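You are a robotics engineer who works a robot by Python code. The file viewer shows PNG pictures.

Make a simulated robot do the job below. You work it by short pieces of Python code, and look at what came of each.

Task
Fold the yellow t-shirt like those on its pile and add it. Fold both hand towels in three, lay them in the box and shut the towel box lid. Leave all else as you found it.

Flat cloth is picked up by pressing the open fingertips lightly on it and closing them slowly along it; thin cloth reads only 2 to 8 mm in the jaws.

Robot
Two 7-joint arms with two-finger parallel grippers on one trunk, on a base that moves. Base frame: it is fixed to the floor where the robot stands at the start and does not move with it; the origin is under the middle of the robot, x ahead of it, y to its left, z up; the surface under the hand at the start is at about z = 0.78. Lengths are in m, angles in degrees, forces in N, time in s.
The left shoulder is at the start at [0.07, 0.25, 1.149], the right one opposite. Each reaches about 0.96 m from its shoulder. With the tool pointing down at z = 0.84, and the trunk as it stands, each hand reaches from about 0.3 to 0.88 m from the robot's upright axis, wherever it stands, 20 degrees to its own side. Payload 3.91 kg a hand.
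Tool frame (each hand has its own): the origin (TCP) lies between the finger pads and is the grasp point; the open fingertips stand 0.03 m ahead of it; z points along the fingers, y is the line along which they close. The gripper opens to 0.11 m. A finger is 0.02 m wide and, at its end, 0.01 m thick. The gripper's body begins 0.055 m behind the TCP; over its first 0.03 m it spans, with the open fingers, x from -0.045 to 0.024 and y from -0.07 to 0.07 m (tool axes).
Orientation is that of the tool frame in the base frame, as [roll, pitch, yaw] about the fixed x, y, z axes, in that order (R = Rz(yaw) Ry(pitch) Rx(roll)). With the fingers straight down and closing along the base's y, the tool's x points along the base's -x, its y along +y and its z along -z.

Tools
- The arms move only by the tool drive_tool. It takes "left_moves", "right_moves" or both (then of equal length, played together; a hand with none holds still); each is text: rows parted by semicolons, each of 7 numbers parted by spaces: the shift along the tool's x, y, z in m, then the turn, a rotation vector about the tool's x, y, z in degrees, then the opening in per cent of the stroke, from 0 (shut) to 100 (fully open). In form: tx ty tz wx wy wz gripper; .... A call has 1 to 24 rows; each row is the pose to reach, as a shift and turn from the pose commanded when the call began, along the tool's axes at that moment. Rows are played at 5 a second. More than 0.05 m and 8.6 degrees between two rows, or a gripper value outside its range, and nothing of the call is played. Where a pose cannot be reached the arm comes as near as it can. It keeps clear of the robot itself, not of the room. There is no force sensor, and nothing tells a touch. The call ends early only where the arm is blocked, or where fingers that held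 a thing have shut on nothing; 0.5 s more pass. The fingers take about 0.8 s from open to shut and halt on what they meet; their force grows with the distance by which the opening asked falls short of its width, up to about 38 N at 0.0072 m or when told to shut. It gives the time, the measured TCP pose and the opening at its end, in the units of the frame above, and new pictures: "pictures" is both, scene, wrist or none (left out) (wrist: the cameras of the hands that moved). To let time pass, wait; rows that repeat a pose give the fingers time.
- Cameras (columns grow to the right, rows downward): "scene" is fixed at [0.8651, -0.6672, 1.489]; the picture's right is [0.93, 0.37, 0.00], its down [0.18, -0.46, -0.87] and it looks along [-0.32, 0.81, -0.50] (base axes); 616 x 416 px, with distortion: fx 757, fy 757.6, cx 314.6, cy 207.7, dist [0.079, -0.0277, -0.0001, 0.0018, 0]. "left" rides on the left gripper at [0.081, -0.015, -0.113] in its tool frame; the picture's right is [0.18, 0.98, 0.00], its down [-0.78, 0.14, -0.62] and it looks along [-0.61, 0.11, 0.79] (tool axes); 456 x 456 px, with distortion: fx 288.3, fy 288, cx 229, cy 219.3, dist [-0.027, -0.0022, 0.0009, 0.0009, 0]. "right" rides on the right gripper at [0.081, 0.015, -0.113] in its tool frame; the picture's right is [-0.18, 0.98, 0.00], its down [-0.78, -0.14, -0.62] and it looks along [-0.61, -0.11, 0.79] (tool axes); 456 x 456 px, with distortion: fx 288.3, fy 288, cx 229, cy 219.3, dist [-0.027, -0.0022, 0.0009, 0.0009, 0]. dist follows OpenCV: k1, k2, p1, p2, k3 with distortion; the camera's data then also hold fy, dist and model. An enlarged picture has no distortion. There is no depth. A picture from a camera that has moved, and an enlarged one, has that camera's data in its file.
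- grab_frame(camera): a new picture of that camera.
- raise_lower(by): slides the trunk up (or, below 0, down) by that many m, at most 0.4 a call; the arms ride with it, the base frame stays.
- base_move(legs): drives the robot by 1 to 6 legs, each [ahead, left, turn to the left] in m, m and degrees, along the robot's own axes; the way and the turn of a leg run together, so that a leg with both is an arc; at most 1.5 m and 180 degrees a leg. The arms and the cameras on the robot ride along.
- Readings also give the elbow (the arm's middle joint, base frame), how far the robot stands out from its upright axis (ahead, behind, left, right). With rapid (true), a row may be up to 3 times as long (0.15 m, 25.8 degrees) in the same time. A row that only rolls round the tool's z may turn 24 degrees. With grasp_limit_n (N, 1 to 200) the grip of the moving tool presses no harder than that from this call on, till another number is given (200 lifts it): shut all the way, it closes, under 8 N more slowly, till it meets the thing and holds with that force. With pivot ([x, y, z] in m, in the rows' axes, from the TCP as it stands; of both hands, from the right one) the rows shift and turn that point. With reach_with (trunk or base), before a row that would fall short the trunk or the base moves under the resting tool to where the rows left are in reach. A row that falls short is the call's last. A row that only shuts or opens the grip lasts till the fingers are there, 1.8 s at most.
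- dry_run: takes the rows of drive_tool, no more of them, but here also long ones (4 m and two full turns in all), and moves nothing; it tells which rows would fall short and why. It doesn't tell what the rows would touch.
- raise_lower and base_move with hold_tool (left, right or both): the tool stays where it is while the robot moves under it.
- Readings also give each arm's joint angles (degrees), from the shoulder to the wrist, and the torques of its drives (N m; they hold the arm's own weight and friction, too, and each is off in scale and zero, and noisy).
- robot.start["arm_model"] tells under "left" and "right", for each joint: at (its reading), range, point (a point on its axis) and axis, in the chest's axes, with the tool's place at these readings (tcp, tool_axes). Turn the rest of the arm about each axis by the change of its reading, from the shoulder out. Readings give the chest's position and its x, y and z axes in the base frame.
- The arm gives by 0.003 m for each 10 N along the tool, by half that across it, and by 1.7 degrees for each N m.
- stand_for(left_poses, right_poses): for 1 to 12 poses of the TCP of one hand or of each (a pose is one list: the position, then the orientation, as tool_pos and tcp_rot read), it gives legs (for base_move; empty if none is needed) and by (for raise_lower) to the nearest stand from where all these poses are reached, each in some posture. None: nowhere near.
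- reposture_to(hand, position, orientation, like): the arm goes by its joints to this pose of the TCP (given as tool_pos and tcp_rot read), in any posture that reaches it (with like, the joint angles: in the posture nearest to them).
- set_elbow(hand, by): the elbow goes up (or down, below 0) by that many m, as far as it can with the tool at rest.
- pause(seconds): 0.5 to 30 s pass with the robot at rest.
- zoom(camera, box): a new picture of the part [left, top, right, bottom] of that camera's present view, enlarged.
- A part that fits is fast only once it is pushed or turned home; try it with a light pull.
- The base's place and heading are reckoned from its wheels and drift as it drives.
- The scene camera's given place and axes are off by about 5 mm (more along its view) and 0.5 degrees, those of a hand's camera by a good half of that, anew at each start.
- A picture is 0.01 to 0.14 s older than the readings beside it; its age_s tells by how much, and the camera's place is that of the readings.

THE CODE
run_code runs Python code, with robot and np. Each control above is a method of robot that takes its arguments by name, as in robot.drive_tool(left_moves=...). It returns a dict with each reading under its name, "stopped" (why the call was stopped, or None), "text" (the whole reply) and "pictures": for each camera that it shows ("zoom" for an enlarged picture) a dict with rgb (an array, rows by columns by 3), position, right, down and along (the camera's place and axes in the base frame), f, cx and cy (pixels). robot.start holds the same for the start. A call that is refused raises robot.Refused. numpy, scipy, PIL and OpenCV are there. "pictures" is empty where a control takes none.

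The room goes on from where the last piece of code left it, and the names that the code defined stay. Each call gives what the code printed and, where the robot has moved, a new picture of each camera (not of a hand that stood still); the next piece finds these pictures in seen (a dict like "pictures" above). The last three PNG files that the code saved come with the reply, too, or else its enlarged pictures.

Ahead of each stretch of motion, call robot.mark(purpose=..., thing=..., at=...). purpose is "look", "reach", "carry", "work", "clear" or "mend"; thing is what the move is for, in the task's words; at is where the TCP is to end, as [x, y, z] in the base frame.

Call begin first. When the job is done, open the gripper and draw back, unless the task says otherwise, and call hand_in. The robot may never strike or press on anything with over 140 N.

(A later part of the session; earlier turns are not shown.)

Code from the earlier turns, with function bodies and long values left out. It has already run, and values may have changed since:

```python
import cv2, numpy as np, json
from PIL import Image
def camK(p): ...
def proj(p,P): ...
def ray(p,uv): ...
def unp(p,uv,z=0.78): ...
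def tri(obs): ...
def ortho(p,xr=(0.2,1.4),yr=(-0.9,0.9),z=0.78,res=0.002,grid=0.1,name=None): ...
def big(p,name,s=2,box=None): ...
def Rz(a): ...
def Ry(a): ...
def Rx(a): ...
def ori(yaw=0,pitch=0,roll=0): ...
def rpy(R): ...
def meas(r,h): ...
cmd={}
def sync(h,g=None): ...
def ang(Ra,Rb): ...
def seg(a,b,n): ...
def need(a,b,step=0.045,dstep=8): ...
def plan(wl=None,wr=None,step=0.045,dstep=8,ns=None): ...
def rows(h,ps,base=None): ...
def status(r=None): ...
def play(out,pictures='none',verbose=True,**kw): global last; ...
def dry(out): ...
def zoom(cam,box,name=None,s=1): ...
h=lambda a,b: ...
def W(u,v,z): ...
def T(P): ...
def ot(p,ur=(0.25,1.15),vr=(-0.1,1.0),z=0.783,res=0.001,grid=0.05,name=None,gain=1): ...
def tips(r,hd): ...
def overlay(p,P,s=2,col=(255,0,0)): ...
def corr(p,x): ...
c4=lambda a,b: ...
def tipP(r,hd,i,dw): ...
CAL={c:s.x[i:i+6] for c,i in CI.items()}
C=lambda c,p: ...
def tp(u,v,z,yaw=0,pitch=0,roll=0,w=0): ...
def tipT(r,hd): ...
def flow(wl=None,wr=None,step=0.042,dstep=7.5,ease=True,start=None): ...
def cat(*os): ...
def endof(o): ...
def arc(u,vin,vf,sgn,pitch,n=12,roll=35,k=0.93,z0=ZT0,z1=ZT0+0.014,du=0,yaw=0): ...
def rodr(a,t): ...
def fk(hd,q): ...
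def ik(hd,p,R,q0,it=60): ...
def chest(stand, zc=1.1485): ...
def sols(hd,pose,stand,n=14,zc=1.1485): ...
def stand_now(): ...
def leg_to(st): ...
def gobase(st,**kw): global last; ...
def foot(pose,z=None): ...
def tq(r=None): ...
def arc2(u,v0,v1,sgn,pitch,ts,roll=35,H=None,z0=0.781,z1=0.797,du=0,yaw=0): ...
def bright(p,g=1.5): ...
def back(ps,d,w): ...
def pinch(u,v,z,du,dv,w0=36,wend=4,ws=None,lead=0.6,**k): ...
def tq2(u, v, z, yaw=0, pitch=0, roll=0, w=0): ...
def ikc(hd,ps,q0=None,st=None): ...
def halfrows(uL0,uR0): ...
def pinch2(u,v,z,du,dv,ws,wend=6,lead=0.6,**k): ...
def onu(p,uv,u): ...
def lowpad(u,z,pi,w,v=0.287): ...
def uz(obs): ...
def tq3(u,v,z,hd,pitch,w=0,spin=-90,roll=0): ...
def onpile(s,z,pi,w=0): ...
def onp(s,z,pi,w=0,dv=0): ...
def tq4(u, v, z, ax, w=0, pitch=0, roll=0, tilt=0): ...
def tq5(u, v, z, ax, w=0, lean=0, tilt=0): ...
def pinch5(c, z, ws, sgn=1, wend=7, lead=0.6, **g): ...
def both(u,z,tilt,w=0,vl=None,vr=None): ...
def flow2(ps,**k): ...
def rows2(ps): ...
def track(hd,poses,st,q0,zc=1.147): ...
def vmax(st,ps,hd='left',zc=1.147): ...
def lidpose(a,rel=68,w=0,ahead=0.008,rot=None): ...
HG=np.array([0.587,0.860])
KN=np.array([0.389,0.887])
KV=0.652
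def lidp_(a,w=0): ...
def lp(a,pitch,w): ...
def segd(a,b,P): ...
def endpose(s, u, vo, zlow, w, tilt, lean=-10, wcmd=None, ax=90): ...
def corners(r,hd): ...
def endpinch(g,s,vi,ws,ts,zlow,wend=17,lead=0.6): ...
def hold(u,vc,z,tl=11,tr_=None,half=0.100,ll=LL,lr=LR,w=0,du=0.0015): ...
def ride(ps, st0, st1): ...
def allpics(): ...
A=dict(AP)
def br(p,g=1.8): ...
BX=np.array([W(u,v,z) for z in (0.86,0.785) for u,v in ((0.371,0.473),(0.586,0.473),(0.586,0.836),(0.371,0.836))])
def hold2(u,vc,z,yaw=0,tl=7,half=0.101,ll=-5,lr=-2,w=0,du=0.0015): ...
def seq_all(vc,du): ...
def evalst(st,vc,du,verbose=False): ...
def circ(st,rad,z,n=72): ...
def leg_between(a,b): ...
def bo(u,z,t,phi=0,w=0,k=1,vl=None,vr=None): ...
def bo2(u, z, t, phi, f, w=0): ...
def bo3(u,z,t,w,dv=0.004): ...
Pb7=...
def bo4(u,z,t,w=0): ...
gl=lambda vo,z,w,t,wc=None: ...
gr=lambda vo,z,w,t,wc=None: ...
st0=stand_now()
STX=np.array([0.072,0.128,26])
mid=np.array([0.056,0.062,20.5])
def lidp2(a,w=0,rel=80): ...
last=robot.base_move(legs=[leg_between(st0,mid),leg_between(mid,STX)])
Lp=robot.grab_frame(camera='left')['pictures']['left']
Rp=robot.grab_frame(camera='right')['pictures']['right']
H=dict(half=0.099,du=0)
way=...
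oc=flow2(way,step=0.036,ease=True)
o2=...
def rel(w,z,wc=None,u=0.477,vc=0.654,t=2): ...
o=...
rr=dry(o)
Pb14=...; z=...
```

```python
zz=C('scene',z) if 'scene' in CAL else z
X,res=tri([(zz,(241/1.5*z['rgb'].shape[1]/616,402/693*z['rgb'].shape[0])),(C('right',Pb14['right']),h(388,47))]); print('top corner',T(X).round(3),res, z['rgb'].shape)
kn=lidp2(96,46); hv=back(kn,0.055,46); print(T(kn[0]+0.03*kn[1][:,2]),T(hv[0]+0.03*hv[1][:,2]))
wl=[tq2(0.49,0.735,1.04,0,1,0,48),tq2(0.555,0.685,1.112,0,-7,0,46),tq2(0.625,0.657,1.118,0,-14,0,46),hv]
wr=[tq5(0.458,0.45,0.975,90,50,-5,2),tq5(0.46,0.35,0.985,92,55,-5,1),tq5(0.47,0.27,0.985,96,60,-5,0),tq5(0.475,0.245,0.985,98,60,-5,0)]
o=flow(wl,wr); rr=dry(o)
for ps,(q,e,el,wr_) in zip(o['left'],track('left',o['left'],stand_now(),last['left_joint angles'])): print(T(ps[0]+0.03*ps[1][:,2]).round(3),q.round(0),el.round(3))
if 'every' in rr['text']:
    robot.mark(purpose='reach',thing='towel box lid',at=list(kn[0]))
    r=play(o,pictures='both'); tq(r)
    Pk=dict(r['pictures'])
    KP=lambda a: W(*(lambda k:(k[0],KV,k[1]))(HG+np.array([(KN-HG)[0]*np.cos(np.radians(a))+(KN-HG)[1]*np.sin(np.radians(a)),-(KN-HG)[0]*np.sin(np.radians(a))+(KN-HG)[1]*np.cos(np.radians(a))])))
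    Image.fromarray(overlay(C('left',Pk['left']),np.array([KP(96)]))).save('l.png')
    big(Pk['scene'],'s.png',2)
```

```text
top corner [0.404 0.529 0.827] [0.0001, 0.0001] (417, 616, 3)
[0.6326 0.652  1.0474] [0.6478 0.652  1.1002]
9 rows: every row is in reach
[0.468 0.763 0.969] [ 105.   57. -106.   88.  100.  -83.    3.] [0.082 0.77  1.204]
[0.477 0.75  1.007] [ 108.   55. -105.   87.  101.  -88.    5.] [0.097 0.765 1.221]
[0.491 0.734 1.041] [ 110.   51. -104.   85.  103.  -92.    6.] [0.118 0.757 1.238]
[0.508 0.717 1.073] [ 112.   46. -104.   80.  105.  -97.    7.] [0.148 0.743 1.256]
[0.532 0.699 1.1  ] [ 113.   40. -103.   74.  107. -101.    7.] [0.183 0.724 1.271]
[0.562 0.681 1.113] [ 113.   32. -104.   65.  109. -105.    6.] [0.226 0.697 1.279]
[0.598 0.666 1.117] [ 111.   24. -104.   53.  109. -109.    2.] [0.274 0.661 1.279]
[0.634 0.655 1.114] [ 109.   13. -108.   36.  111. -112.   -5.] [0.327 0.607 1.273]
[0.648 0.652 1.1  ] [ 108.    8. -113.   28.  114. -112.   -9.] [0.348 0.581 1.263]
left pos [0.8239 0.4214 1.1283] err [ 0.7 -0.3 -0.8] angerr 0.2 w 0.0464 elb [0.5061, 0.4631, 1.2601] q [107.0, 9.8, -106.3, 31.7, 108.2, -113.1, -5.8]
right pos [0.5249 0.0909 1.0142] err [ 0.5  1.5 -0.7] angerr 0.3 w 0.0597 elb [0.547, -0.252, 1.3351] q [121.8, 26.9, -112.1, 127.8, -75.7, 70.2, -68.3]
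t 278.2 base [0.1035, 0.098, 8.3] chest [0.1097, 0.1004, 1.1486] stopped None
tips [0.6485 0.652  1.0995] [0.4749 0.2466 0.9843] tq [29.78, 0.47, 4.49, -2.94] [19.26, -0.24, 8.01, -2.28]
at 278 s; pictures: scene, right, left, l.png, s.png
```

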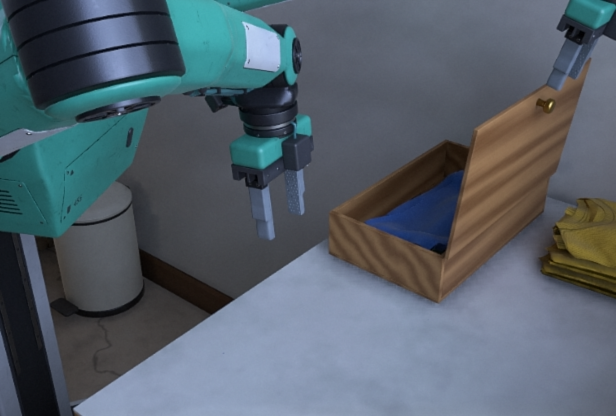

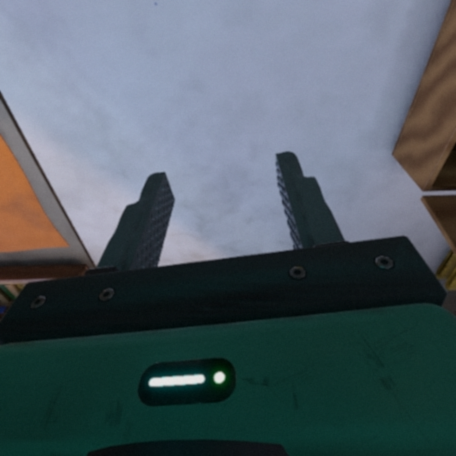

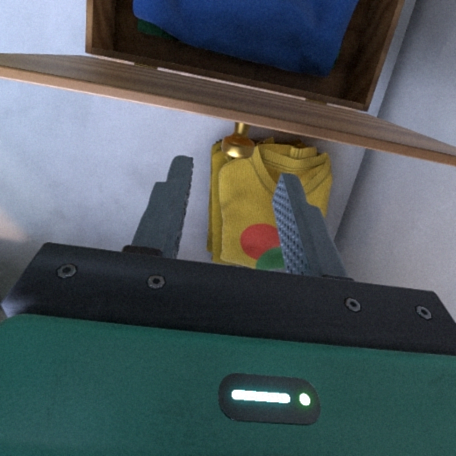

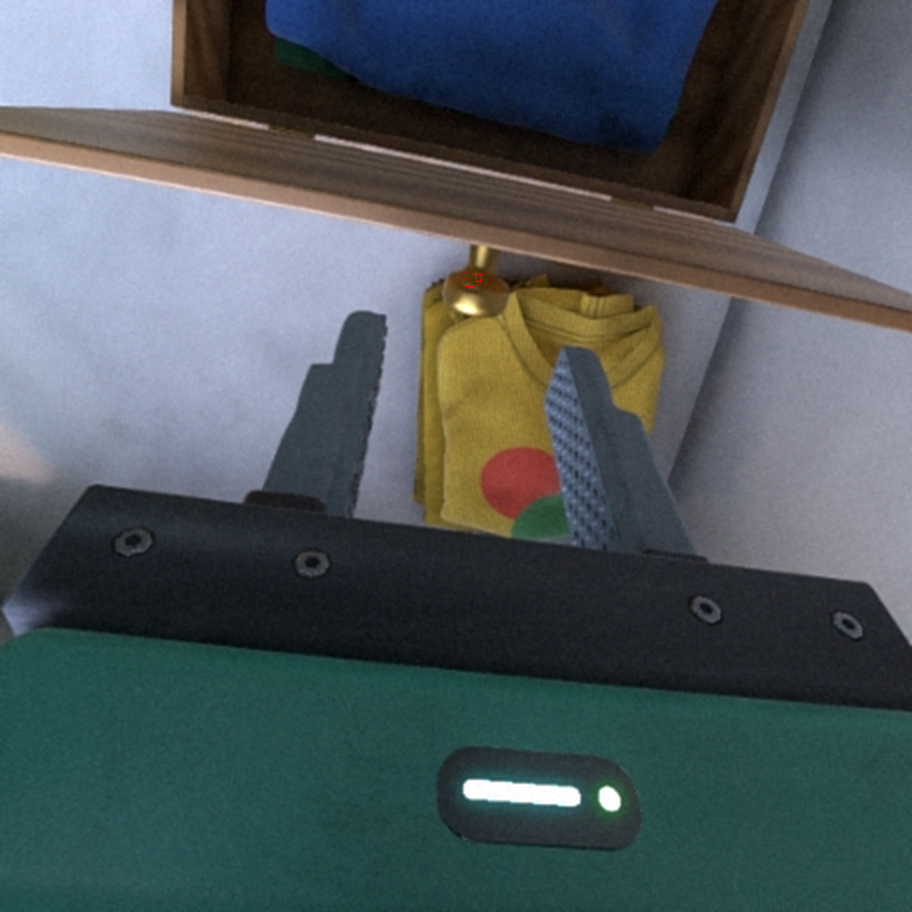

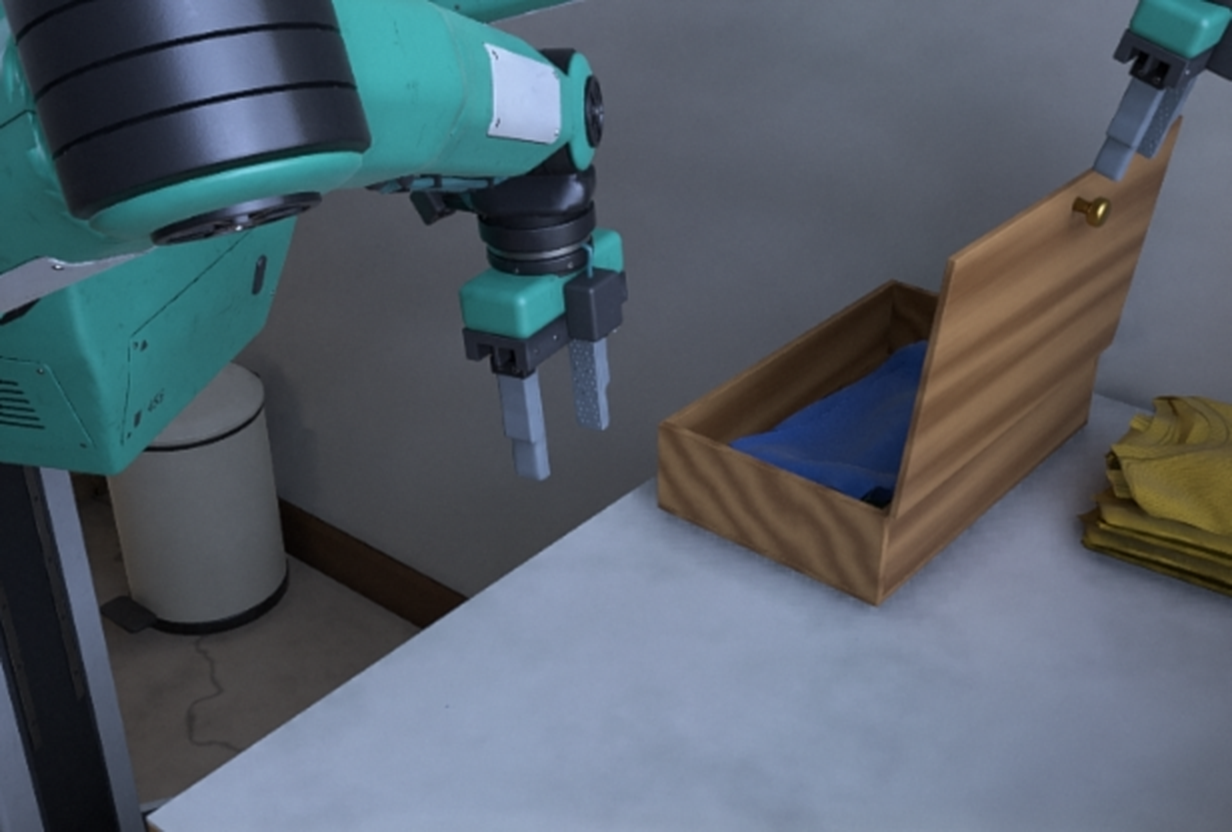

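```python
Lk=C('left',Pk['left'])
print('knob',T(unp(Lk,h(477,293),KP(96)[2])).round(4),'model',T(KP(96)).round(4))
print('box far corners',T(unp(Lk,h(172,105),0.86)).round(4),T(unp(Lk,h(735,221),0.86)).round(4))
zz=zoom('left',[200,105,280,185],'z.png',2)
```

```text
knob [0.6364 0.6551 1.0541] model [0.6345 0.652  1.0541]
box far corners [0.5839 0.474  0.86  ] [0.5863 0.8353 0.86  ]
at 278 s; pictures: z.png
```

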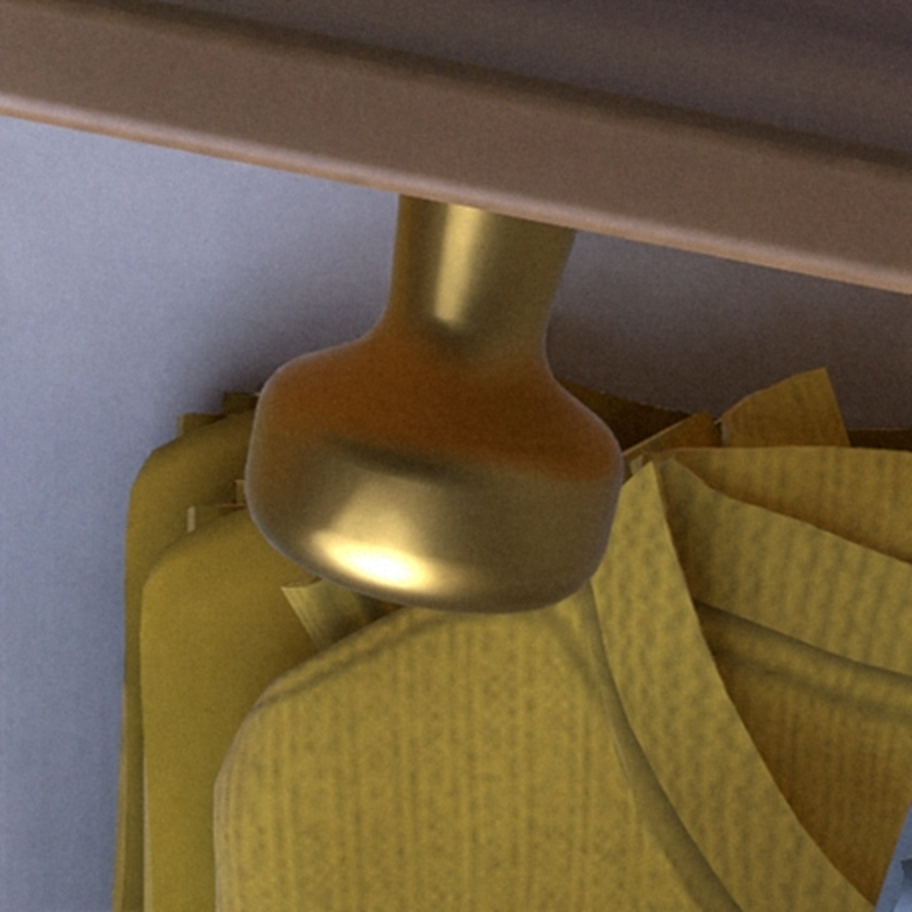

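```python
KV=0.6545
kn=lidp2(96.3,46)
seq=[back(kn,0.038,44),back(kn,0.018,40),back(kn,0.005,36),back(kn,0,32),back(kn,0,20),back(kn,0,0)]
o={'left':seq}; rr=dry(cat(o,{'left':[lidp2(a) for a in (93,87,79,70,60,50,40,31,23,16,10,5.5,2,0)]}))
if 'every' in rr['text']:
    r=play(o,pictures='both',grasp_limit_n=16); tq(r)
    big(r['pictures']['left'],'l.png',2)
```

```text
20 rows: every row is in reach
left pos [0.8104 0.4282 1.0751] err [-0.2 -0.1 -0.8] angerr 0.2 w 0.0217 elb [0.498, 0.5031, 1.239] q [104.1, 15.8, -104.8, 43.2, 107.0, -108.8, -0.3]
right pos [0.5249 0.0905 1.014 ] err [ 0.5  1.1 -0.9] angerr 0.3 w 0.0597 elb [0.5469, -0.253, 1.3349] q [121.8, 26.9, -112.1, 127.8, -75.7, 70.2, -68.3]
t 280.4 base [0.1035, 0.098, 8.4] chest [0.1097, 0.1002, 1.1486] stopped None
tips [0.6333 0.6543 1.0463] [0.4751 0.2462 0.9841] tq [29.63, -1.13, 6.72, -1.82] [19.52, -0.49, 8.27, -2.69]
at 280 s; pictures: scene, left, l.png
```

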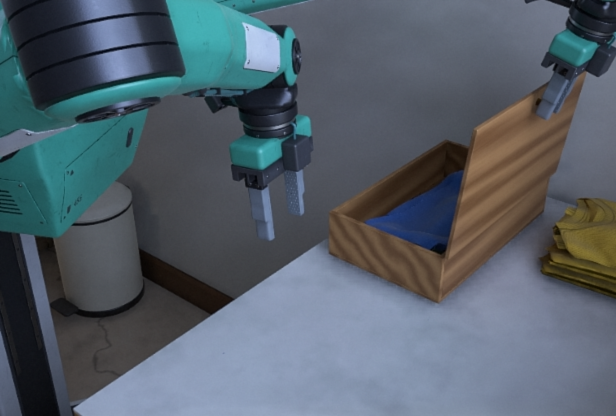

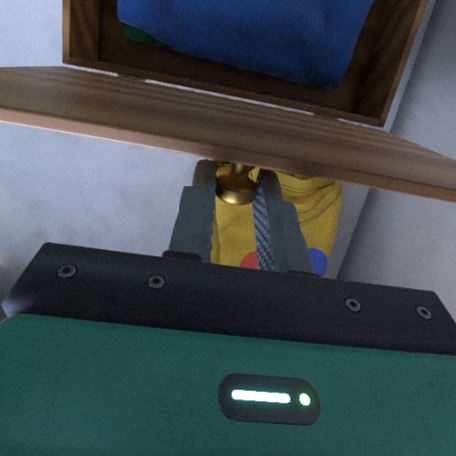

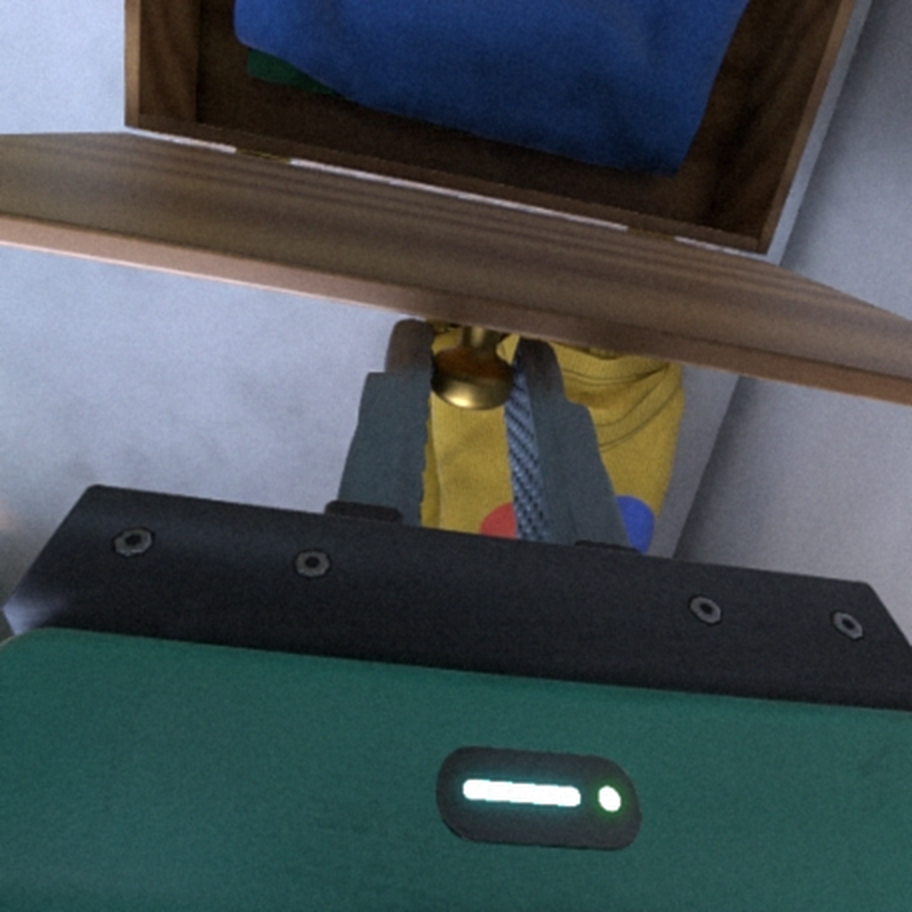

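```python
o={'left':[lidp2(a) for a in (93,87,79,71,63,54,45,36,28,20,13,7.5,3.5,1,-0.4)]}
robot.mark(purpose='work',thing='towel box lid',at=list(o['left'][-1][0]))
r=play(o,pictures='both'); tq(r)
big(r['pictures']['left'],'l.png',2)
z=zoom('scene',[300,100,580,310]); Image.fromarray(br(z,1.3)).resize((1232,924)).save('z.png')
```

```text
left pos [0.5637 0.5067 0.9066] err [ 0.3 -0.5 -1.1] angerr 0.6 w 0.0217 elb [0.2241, 0.748, 1.1681] q [99.8, 71.2, -111.2, 121.6, 79.0, -62.9, 26.1]
right pos [0.525  0.0911 1.0138] err [ 0.6  1.7 -1.1] angerr 0.3 w 0.0597 elb [0.5471, -0.2521, 1.335] q [121.6, 26.9, -112.3, 127.7, -75.9, 70.1, -68.4]
t 283.7 base [0.1035, 0.098, 8.3] chest [0.1089, 0.1008, 1.1498] stopped None
tips [0.3915 0.654  0.8779] [0.475  0.2468 0.9839] tq [13.96, 0.58, 8.11, 0.49] [20.16, -0.26, 8.39, -2.58]
at 284 s; pictures: scene, left, l.png, z.png
```

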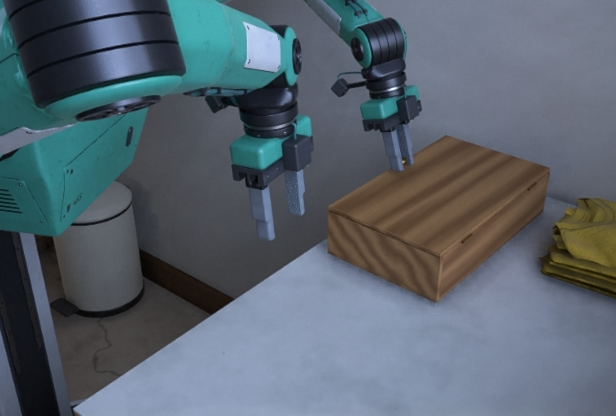

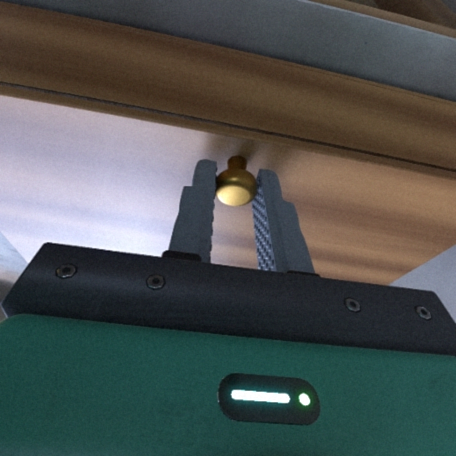

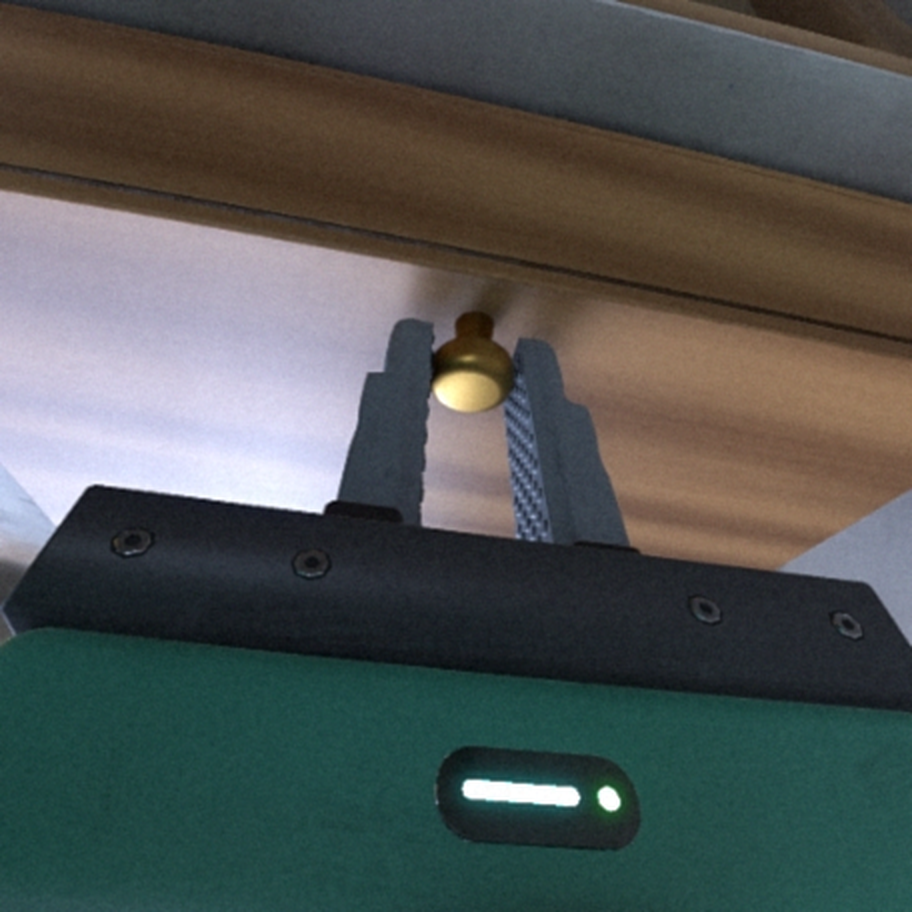

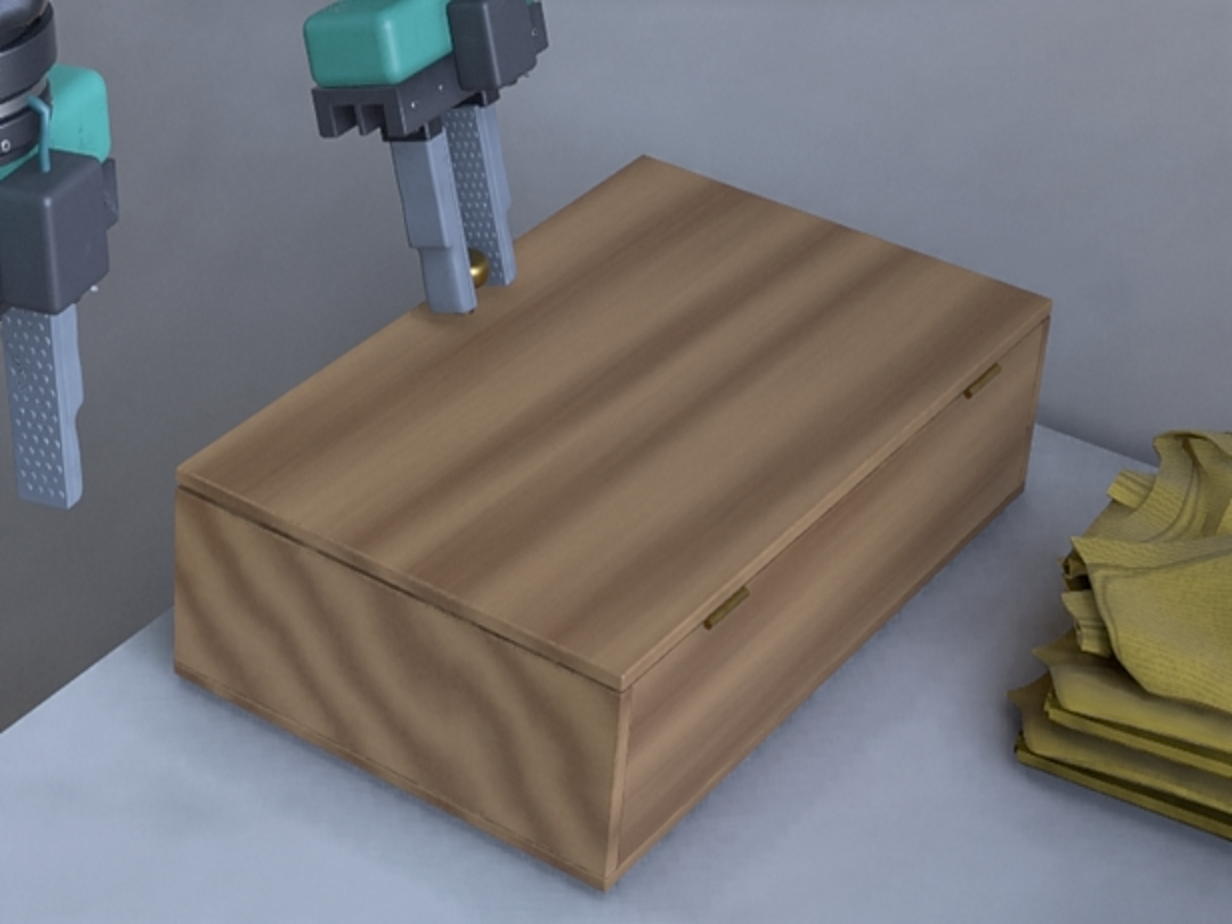

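```python
S=robot.grab_frame(camera='scene')['pictures']['scene']
a=A['P27.scene']['rgb'][190:310,315:455]; b=S['rgb'][190:310,315:455]
Image.fromarray(np.hstack([a,b])).resize((1680,720),Image.LANCZOS).save('a.png')
Image.fromarray(np.hstack([br(A['zf'],1.5),br(A['P27.left'],1.5)])).resize((1824,912),Image.LANCZOS).save('b.png')
z=zoom('left',[130,80,330,280]); Image.fromarray(br(z,1.5)).resize((912,912),Image.LANCZOS).save('z.png')
```

```text
at 284 s; pictures: a.png, b.png, z.png
```

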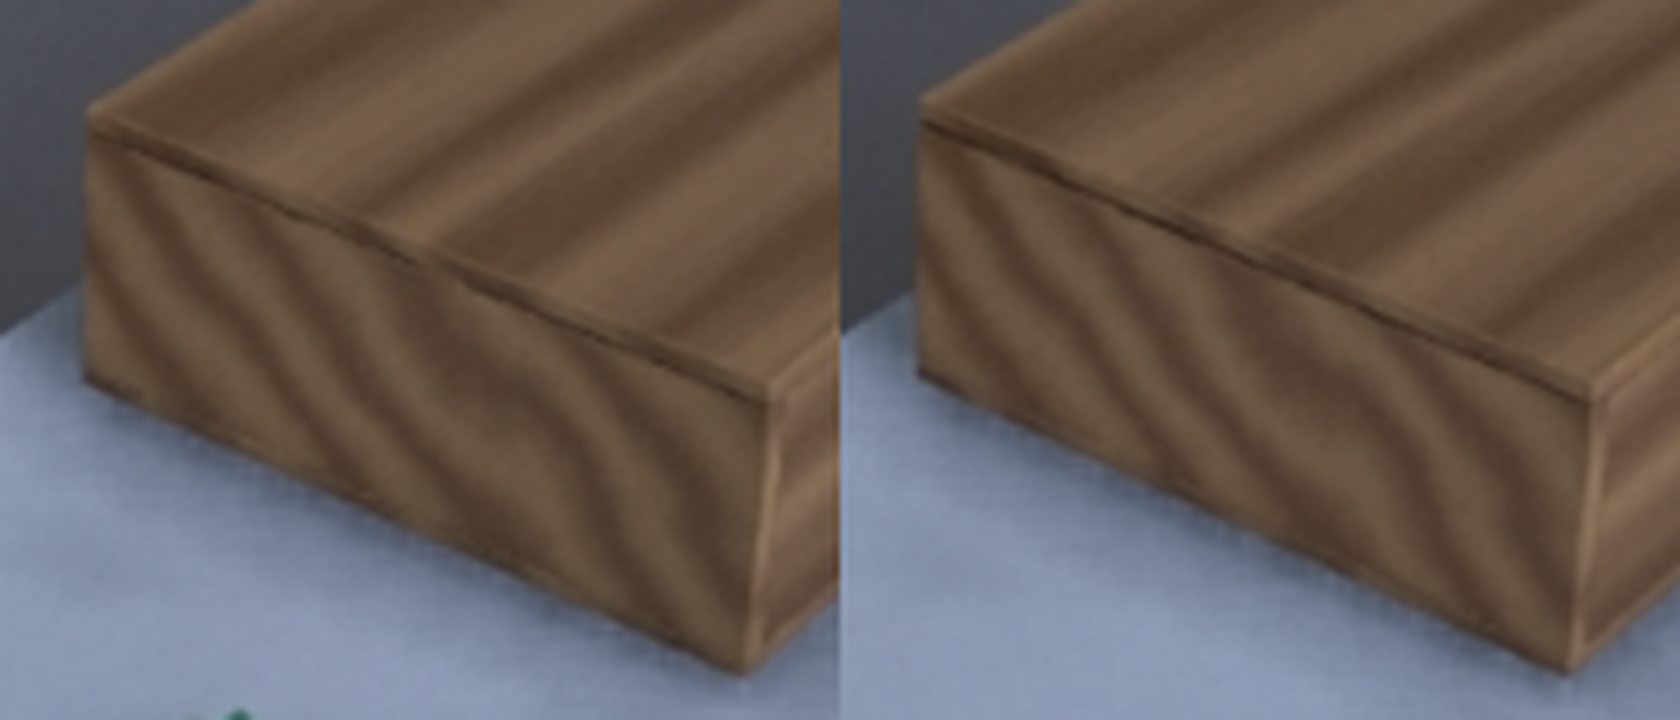

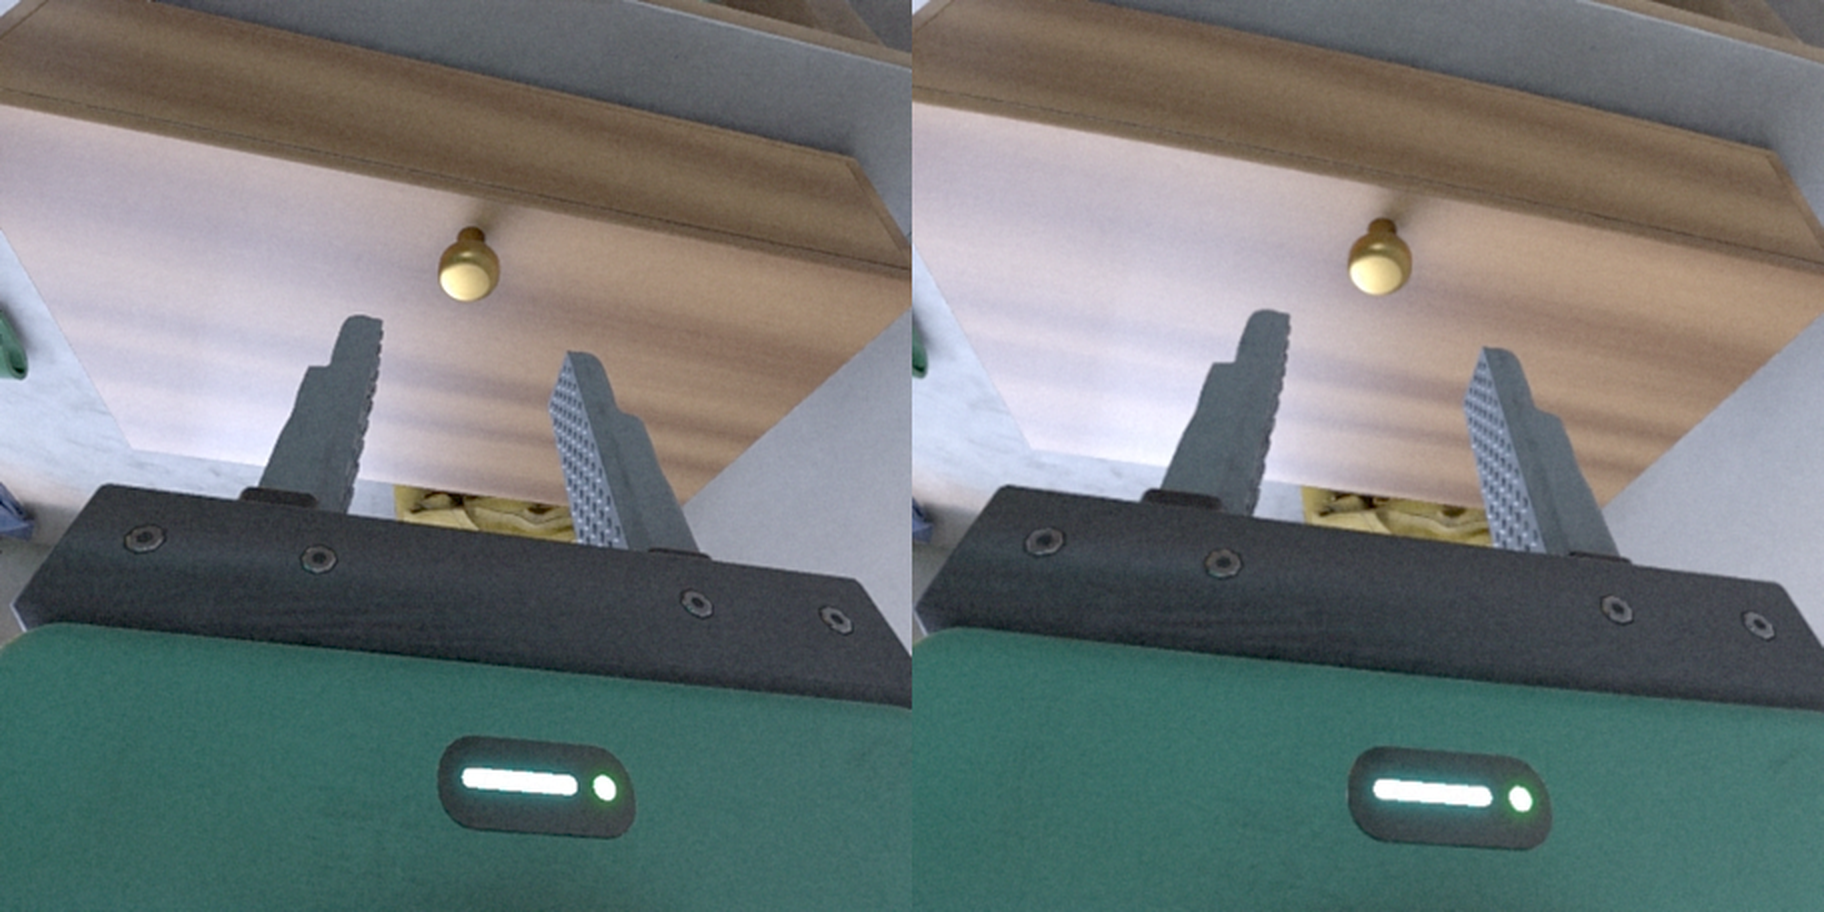

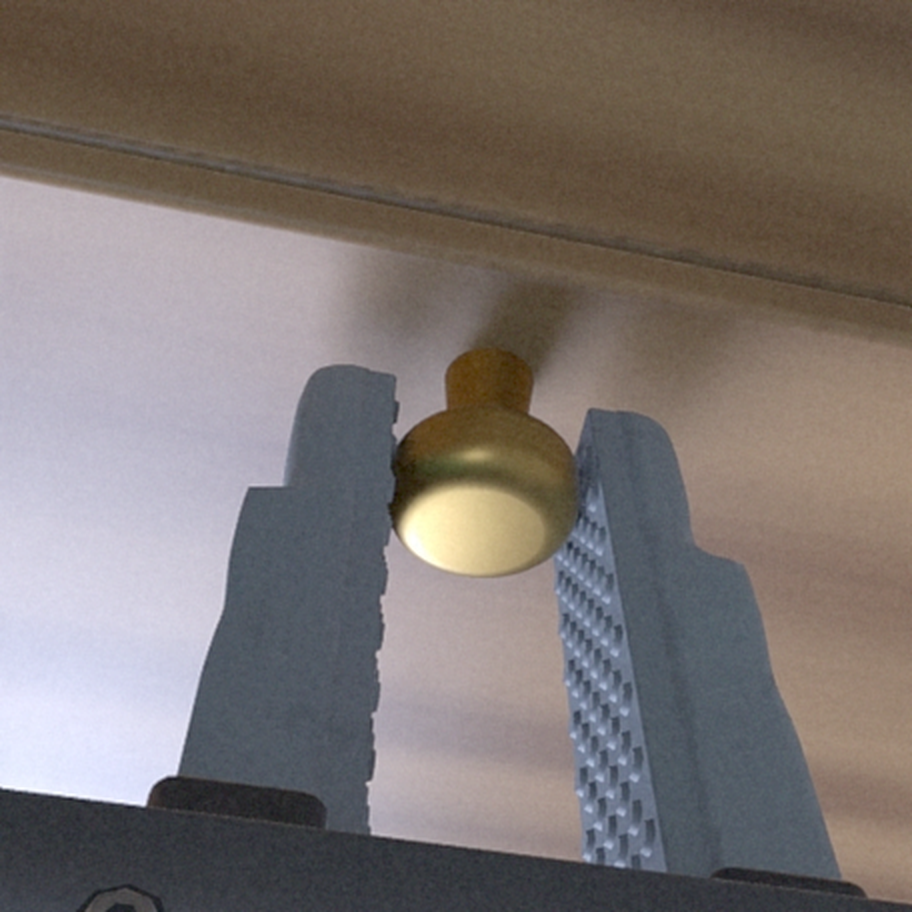

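```python
pa=lidp2(-1.0); pb=lidp2(-1.4)
r=play({'left':[pa,pb]}); tq(r)
o=cat({'left':[back(pb,0,34),back(pb,0.008,46)]},flow([back(pb,0.06,60),tq2(0.385,0.60,1.0,0,12,0,75),tq2(0.395,0.54,1.03,0,8,0,85)],start={'left':back(pb,0.008,46)},step=0.04))
rr=dry(o)
if 'every' in rr['text']:
    robot.mark(purpose='clear',thing='towel box lid',at=list(o['left'][-1][0]))
    r=play(o,pictures='both',grasp_limit_n=200); tq(r)
    S=r['pictures']['scene']; Pend=dict(r['pictures'])
    a=A['P27.scene']['rgb'][190:310,315:455]; b=S['rgb'][190:310,315:455]
    Image.fromarray(np.hstack([a,b])).resize((1680,720),Image.LANCZOS).save('a.png')
    big(S,'s.png',2); big(r['pictures']['left'],'l.png',2)
```

```text
left pos [0.5636 0.5067 0.9062] err [ 0.6 -0.7  1.9] angerr 0.7 w 0.0217 elb [0.2239, 0.7478, 1.1669] q [99.6, 71.3, -111.1, 121.5, 78.9, -62.7, 26.1]
right pos [0.5247 0.0906 1.014 ] err [ 0.3  1.2 -0.9] angerr 0.3 w 0.0597 elb [0.5479, -0.252, 1.335] q [121.6, 26.9, -112.3, 127.7, -75.9, 70.1, -68.4]
t 284.4 base [0.1035, 0.098, 8.3] chest [0.1085, 0.1003, 1.1499] stopped None
tips [0.3915 0.6539 0.8775] [0.4748 0.2463 0.9841] tq [10.37, 0.34, 5.52, 1.04] [19.07, -0.53, 8.0, -2.67]
9 rows: every row is in reach
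left pos [0.5361 0.3959 1.059 ] err [-0.4  0.3 -0.7] angerr 0.2 w 0.0855 elb [0.2999, 0.7101, 1.245] q [115.2, 56.8, -101.9, 126.0, 100.8, -83.6, 41.8]
right pos [0.5248 0.0911 1.014 ] err [ 0.4  1.7 -0.9] angerr 0.3 w 0.0597 elb [0.5469, -0.2531, 1.334] q [121.7, 26.9, -112.2, 127.7, -75.8, 70.1, -68.5]
t 287.8 base [0.1035, 0.098, 8.4] chest [0.1084, 0.1007, 1.1487] stopped None
tips [0.3946 0.5402 1.0293] [0.4748 0.2468 0.9841] tq [15.84, -4.91, 9.0, -3.4] [19.74, -0.48, 8.3, -2.52]
at 288 s; pictures: scene, left, a.png, s.png, l.png
```

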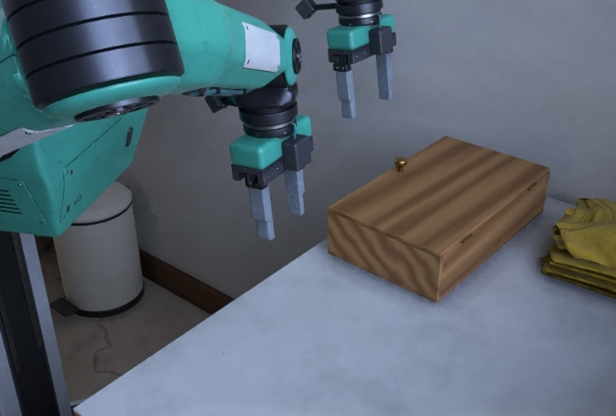

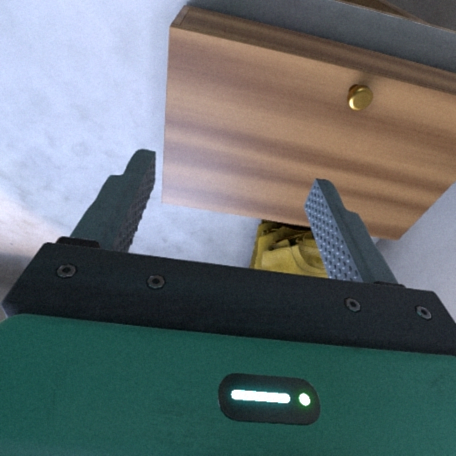

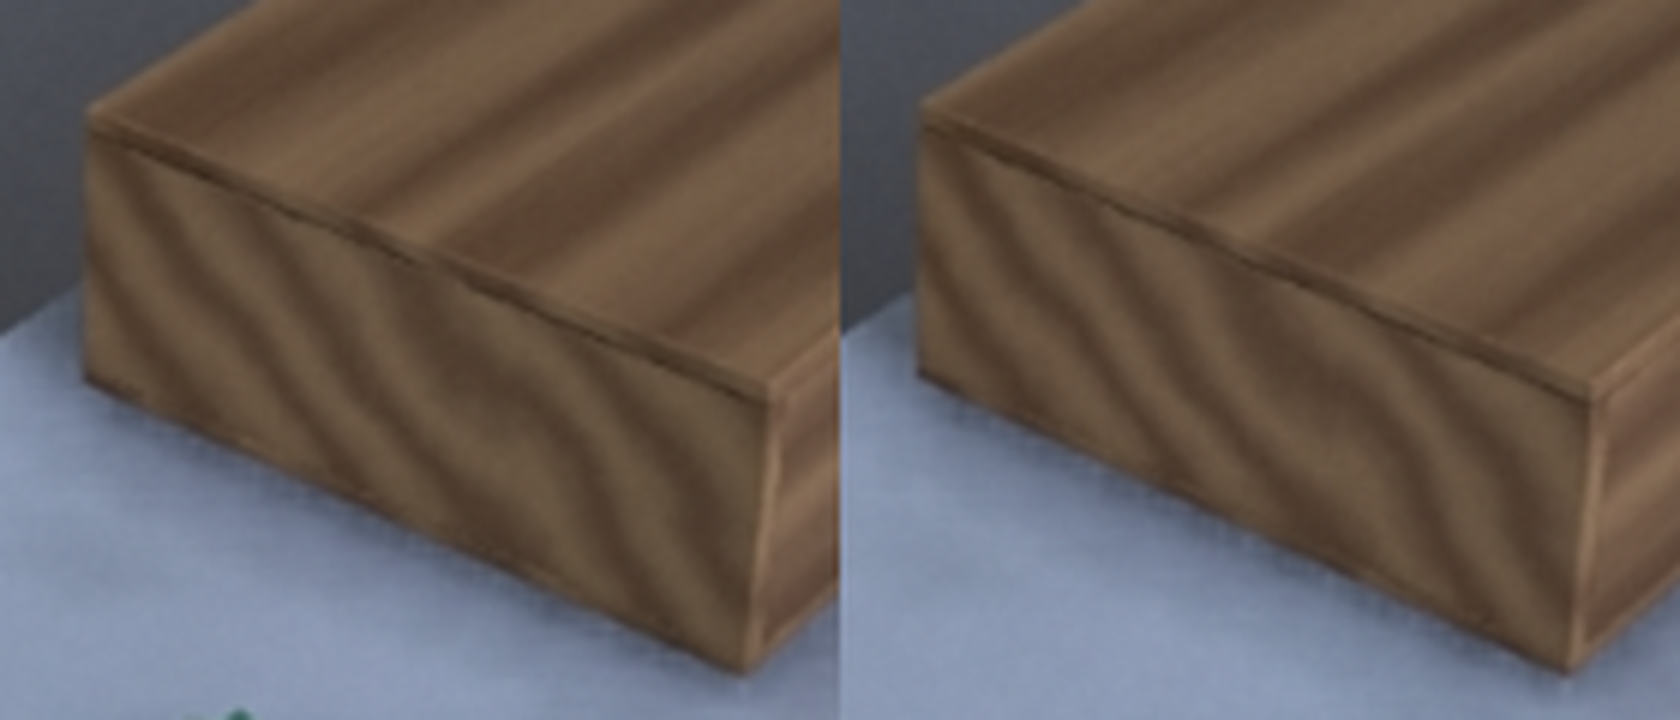

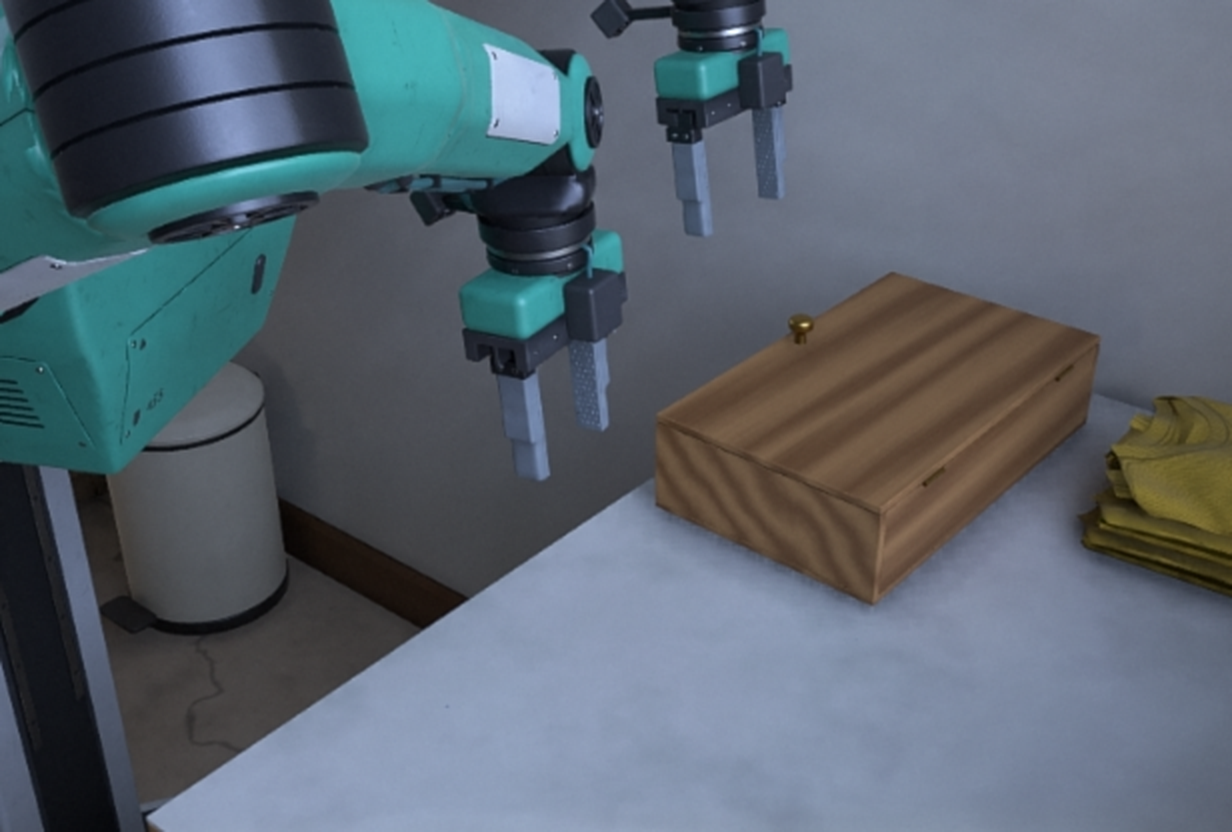

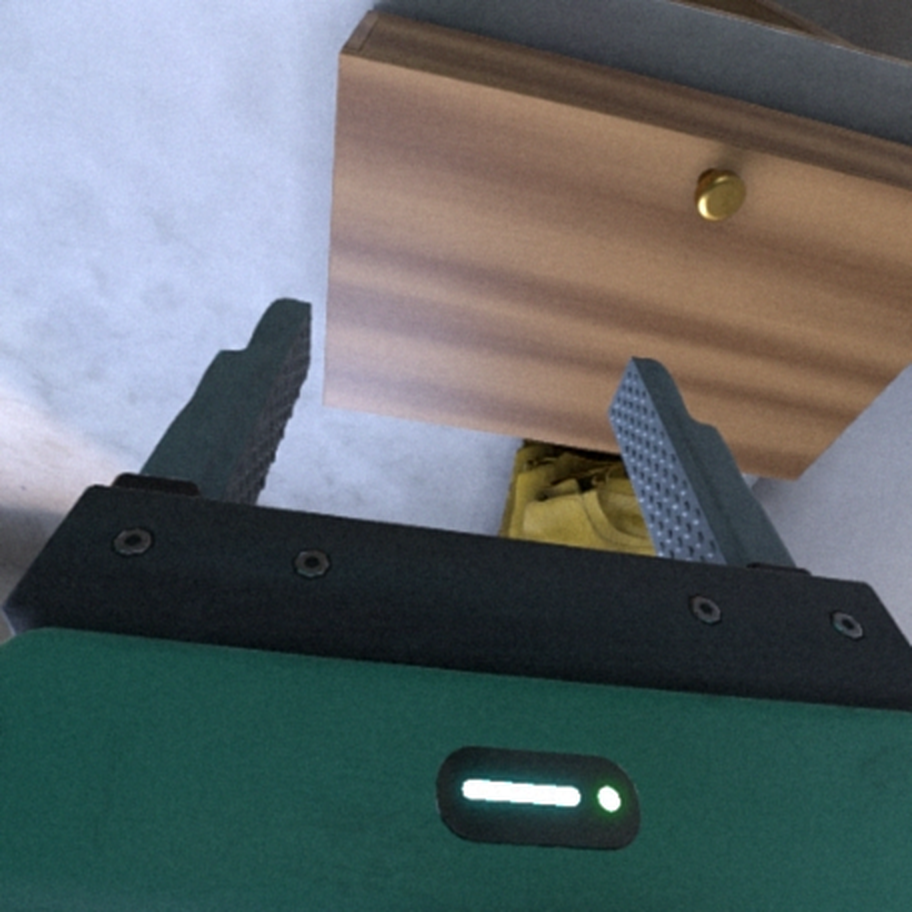

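```python
z=zoom('scene',[496,170,616,310]); Image.fromarray(br(z,1.4)).resize((z['rgb'].shape[1]*2,z['rgb'].shape[0]*2)).save('z.png')
Rp=robot.grab_frame(camera='right')['pictures']['right']; big(Rp,'r.png',2)
ot(C('right',Pb7['right']),(0.66,0.96),(-0.12,0.06),0.783,0.0005,0.02,'r_o.png',1.4)
```

```text
at 288 s; pictures: z.png, r.png, r_o.png
```

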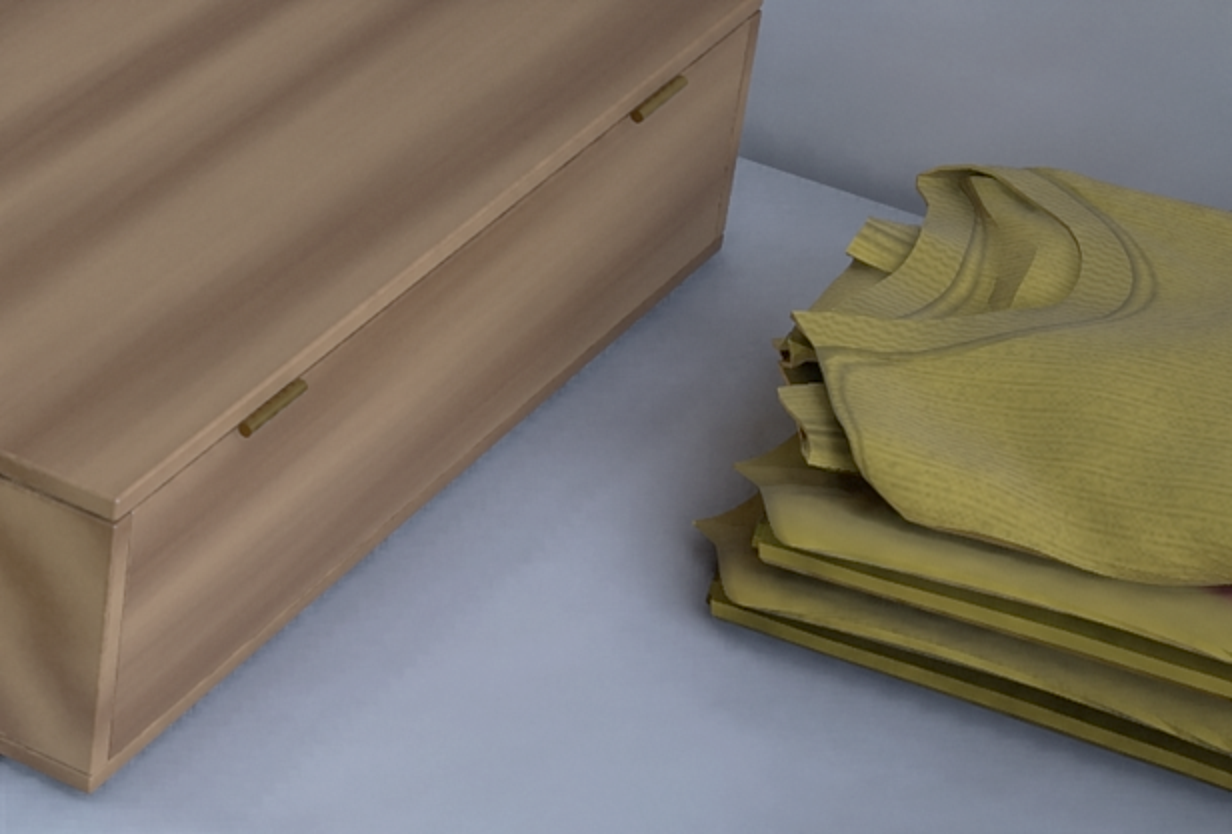

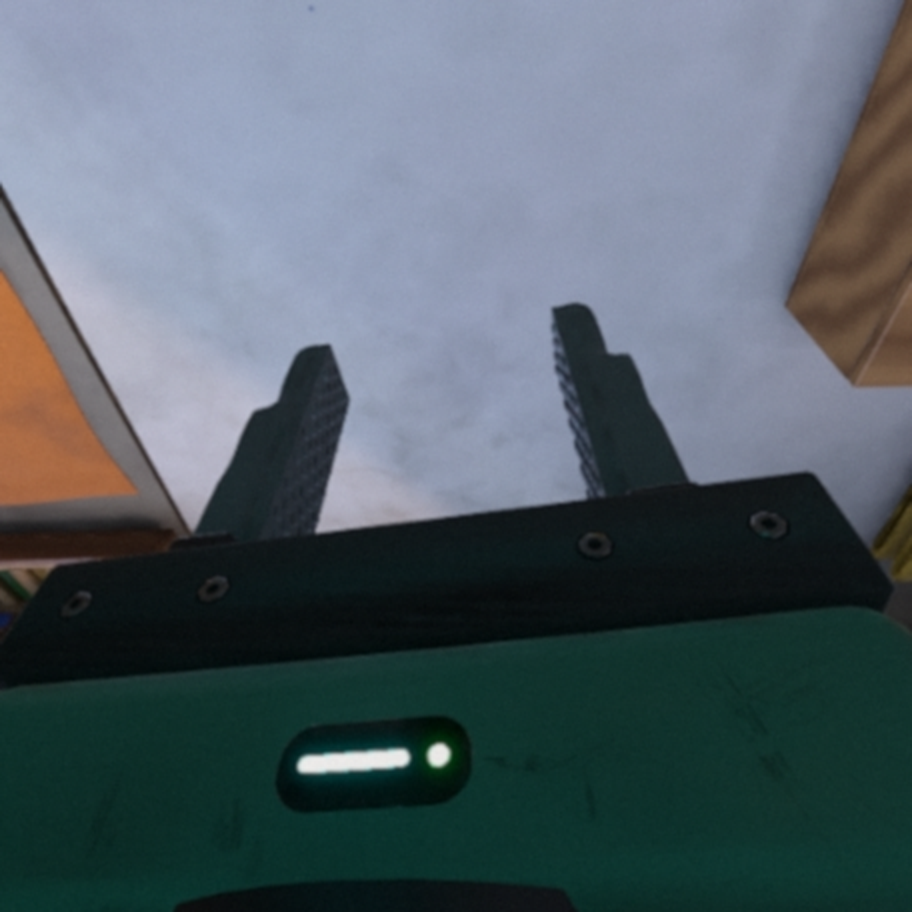

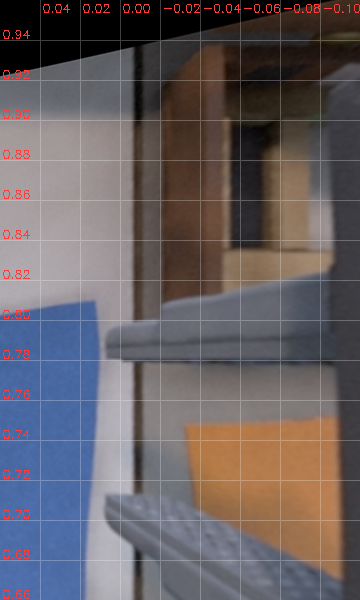

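Request:
hand_in()

```text
Handed in.
```

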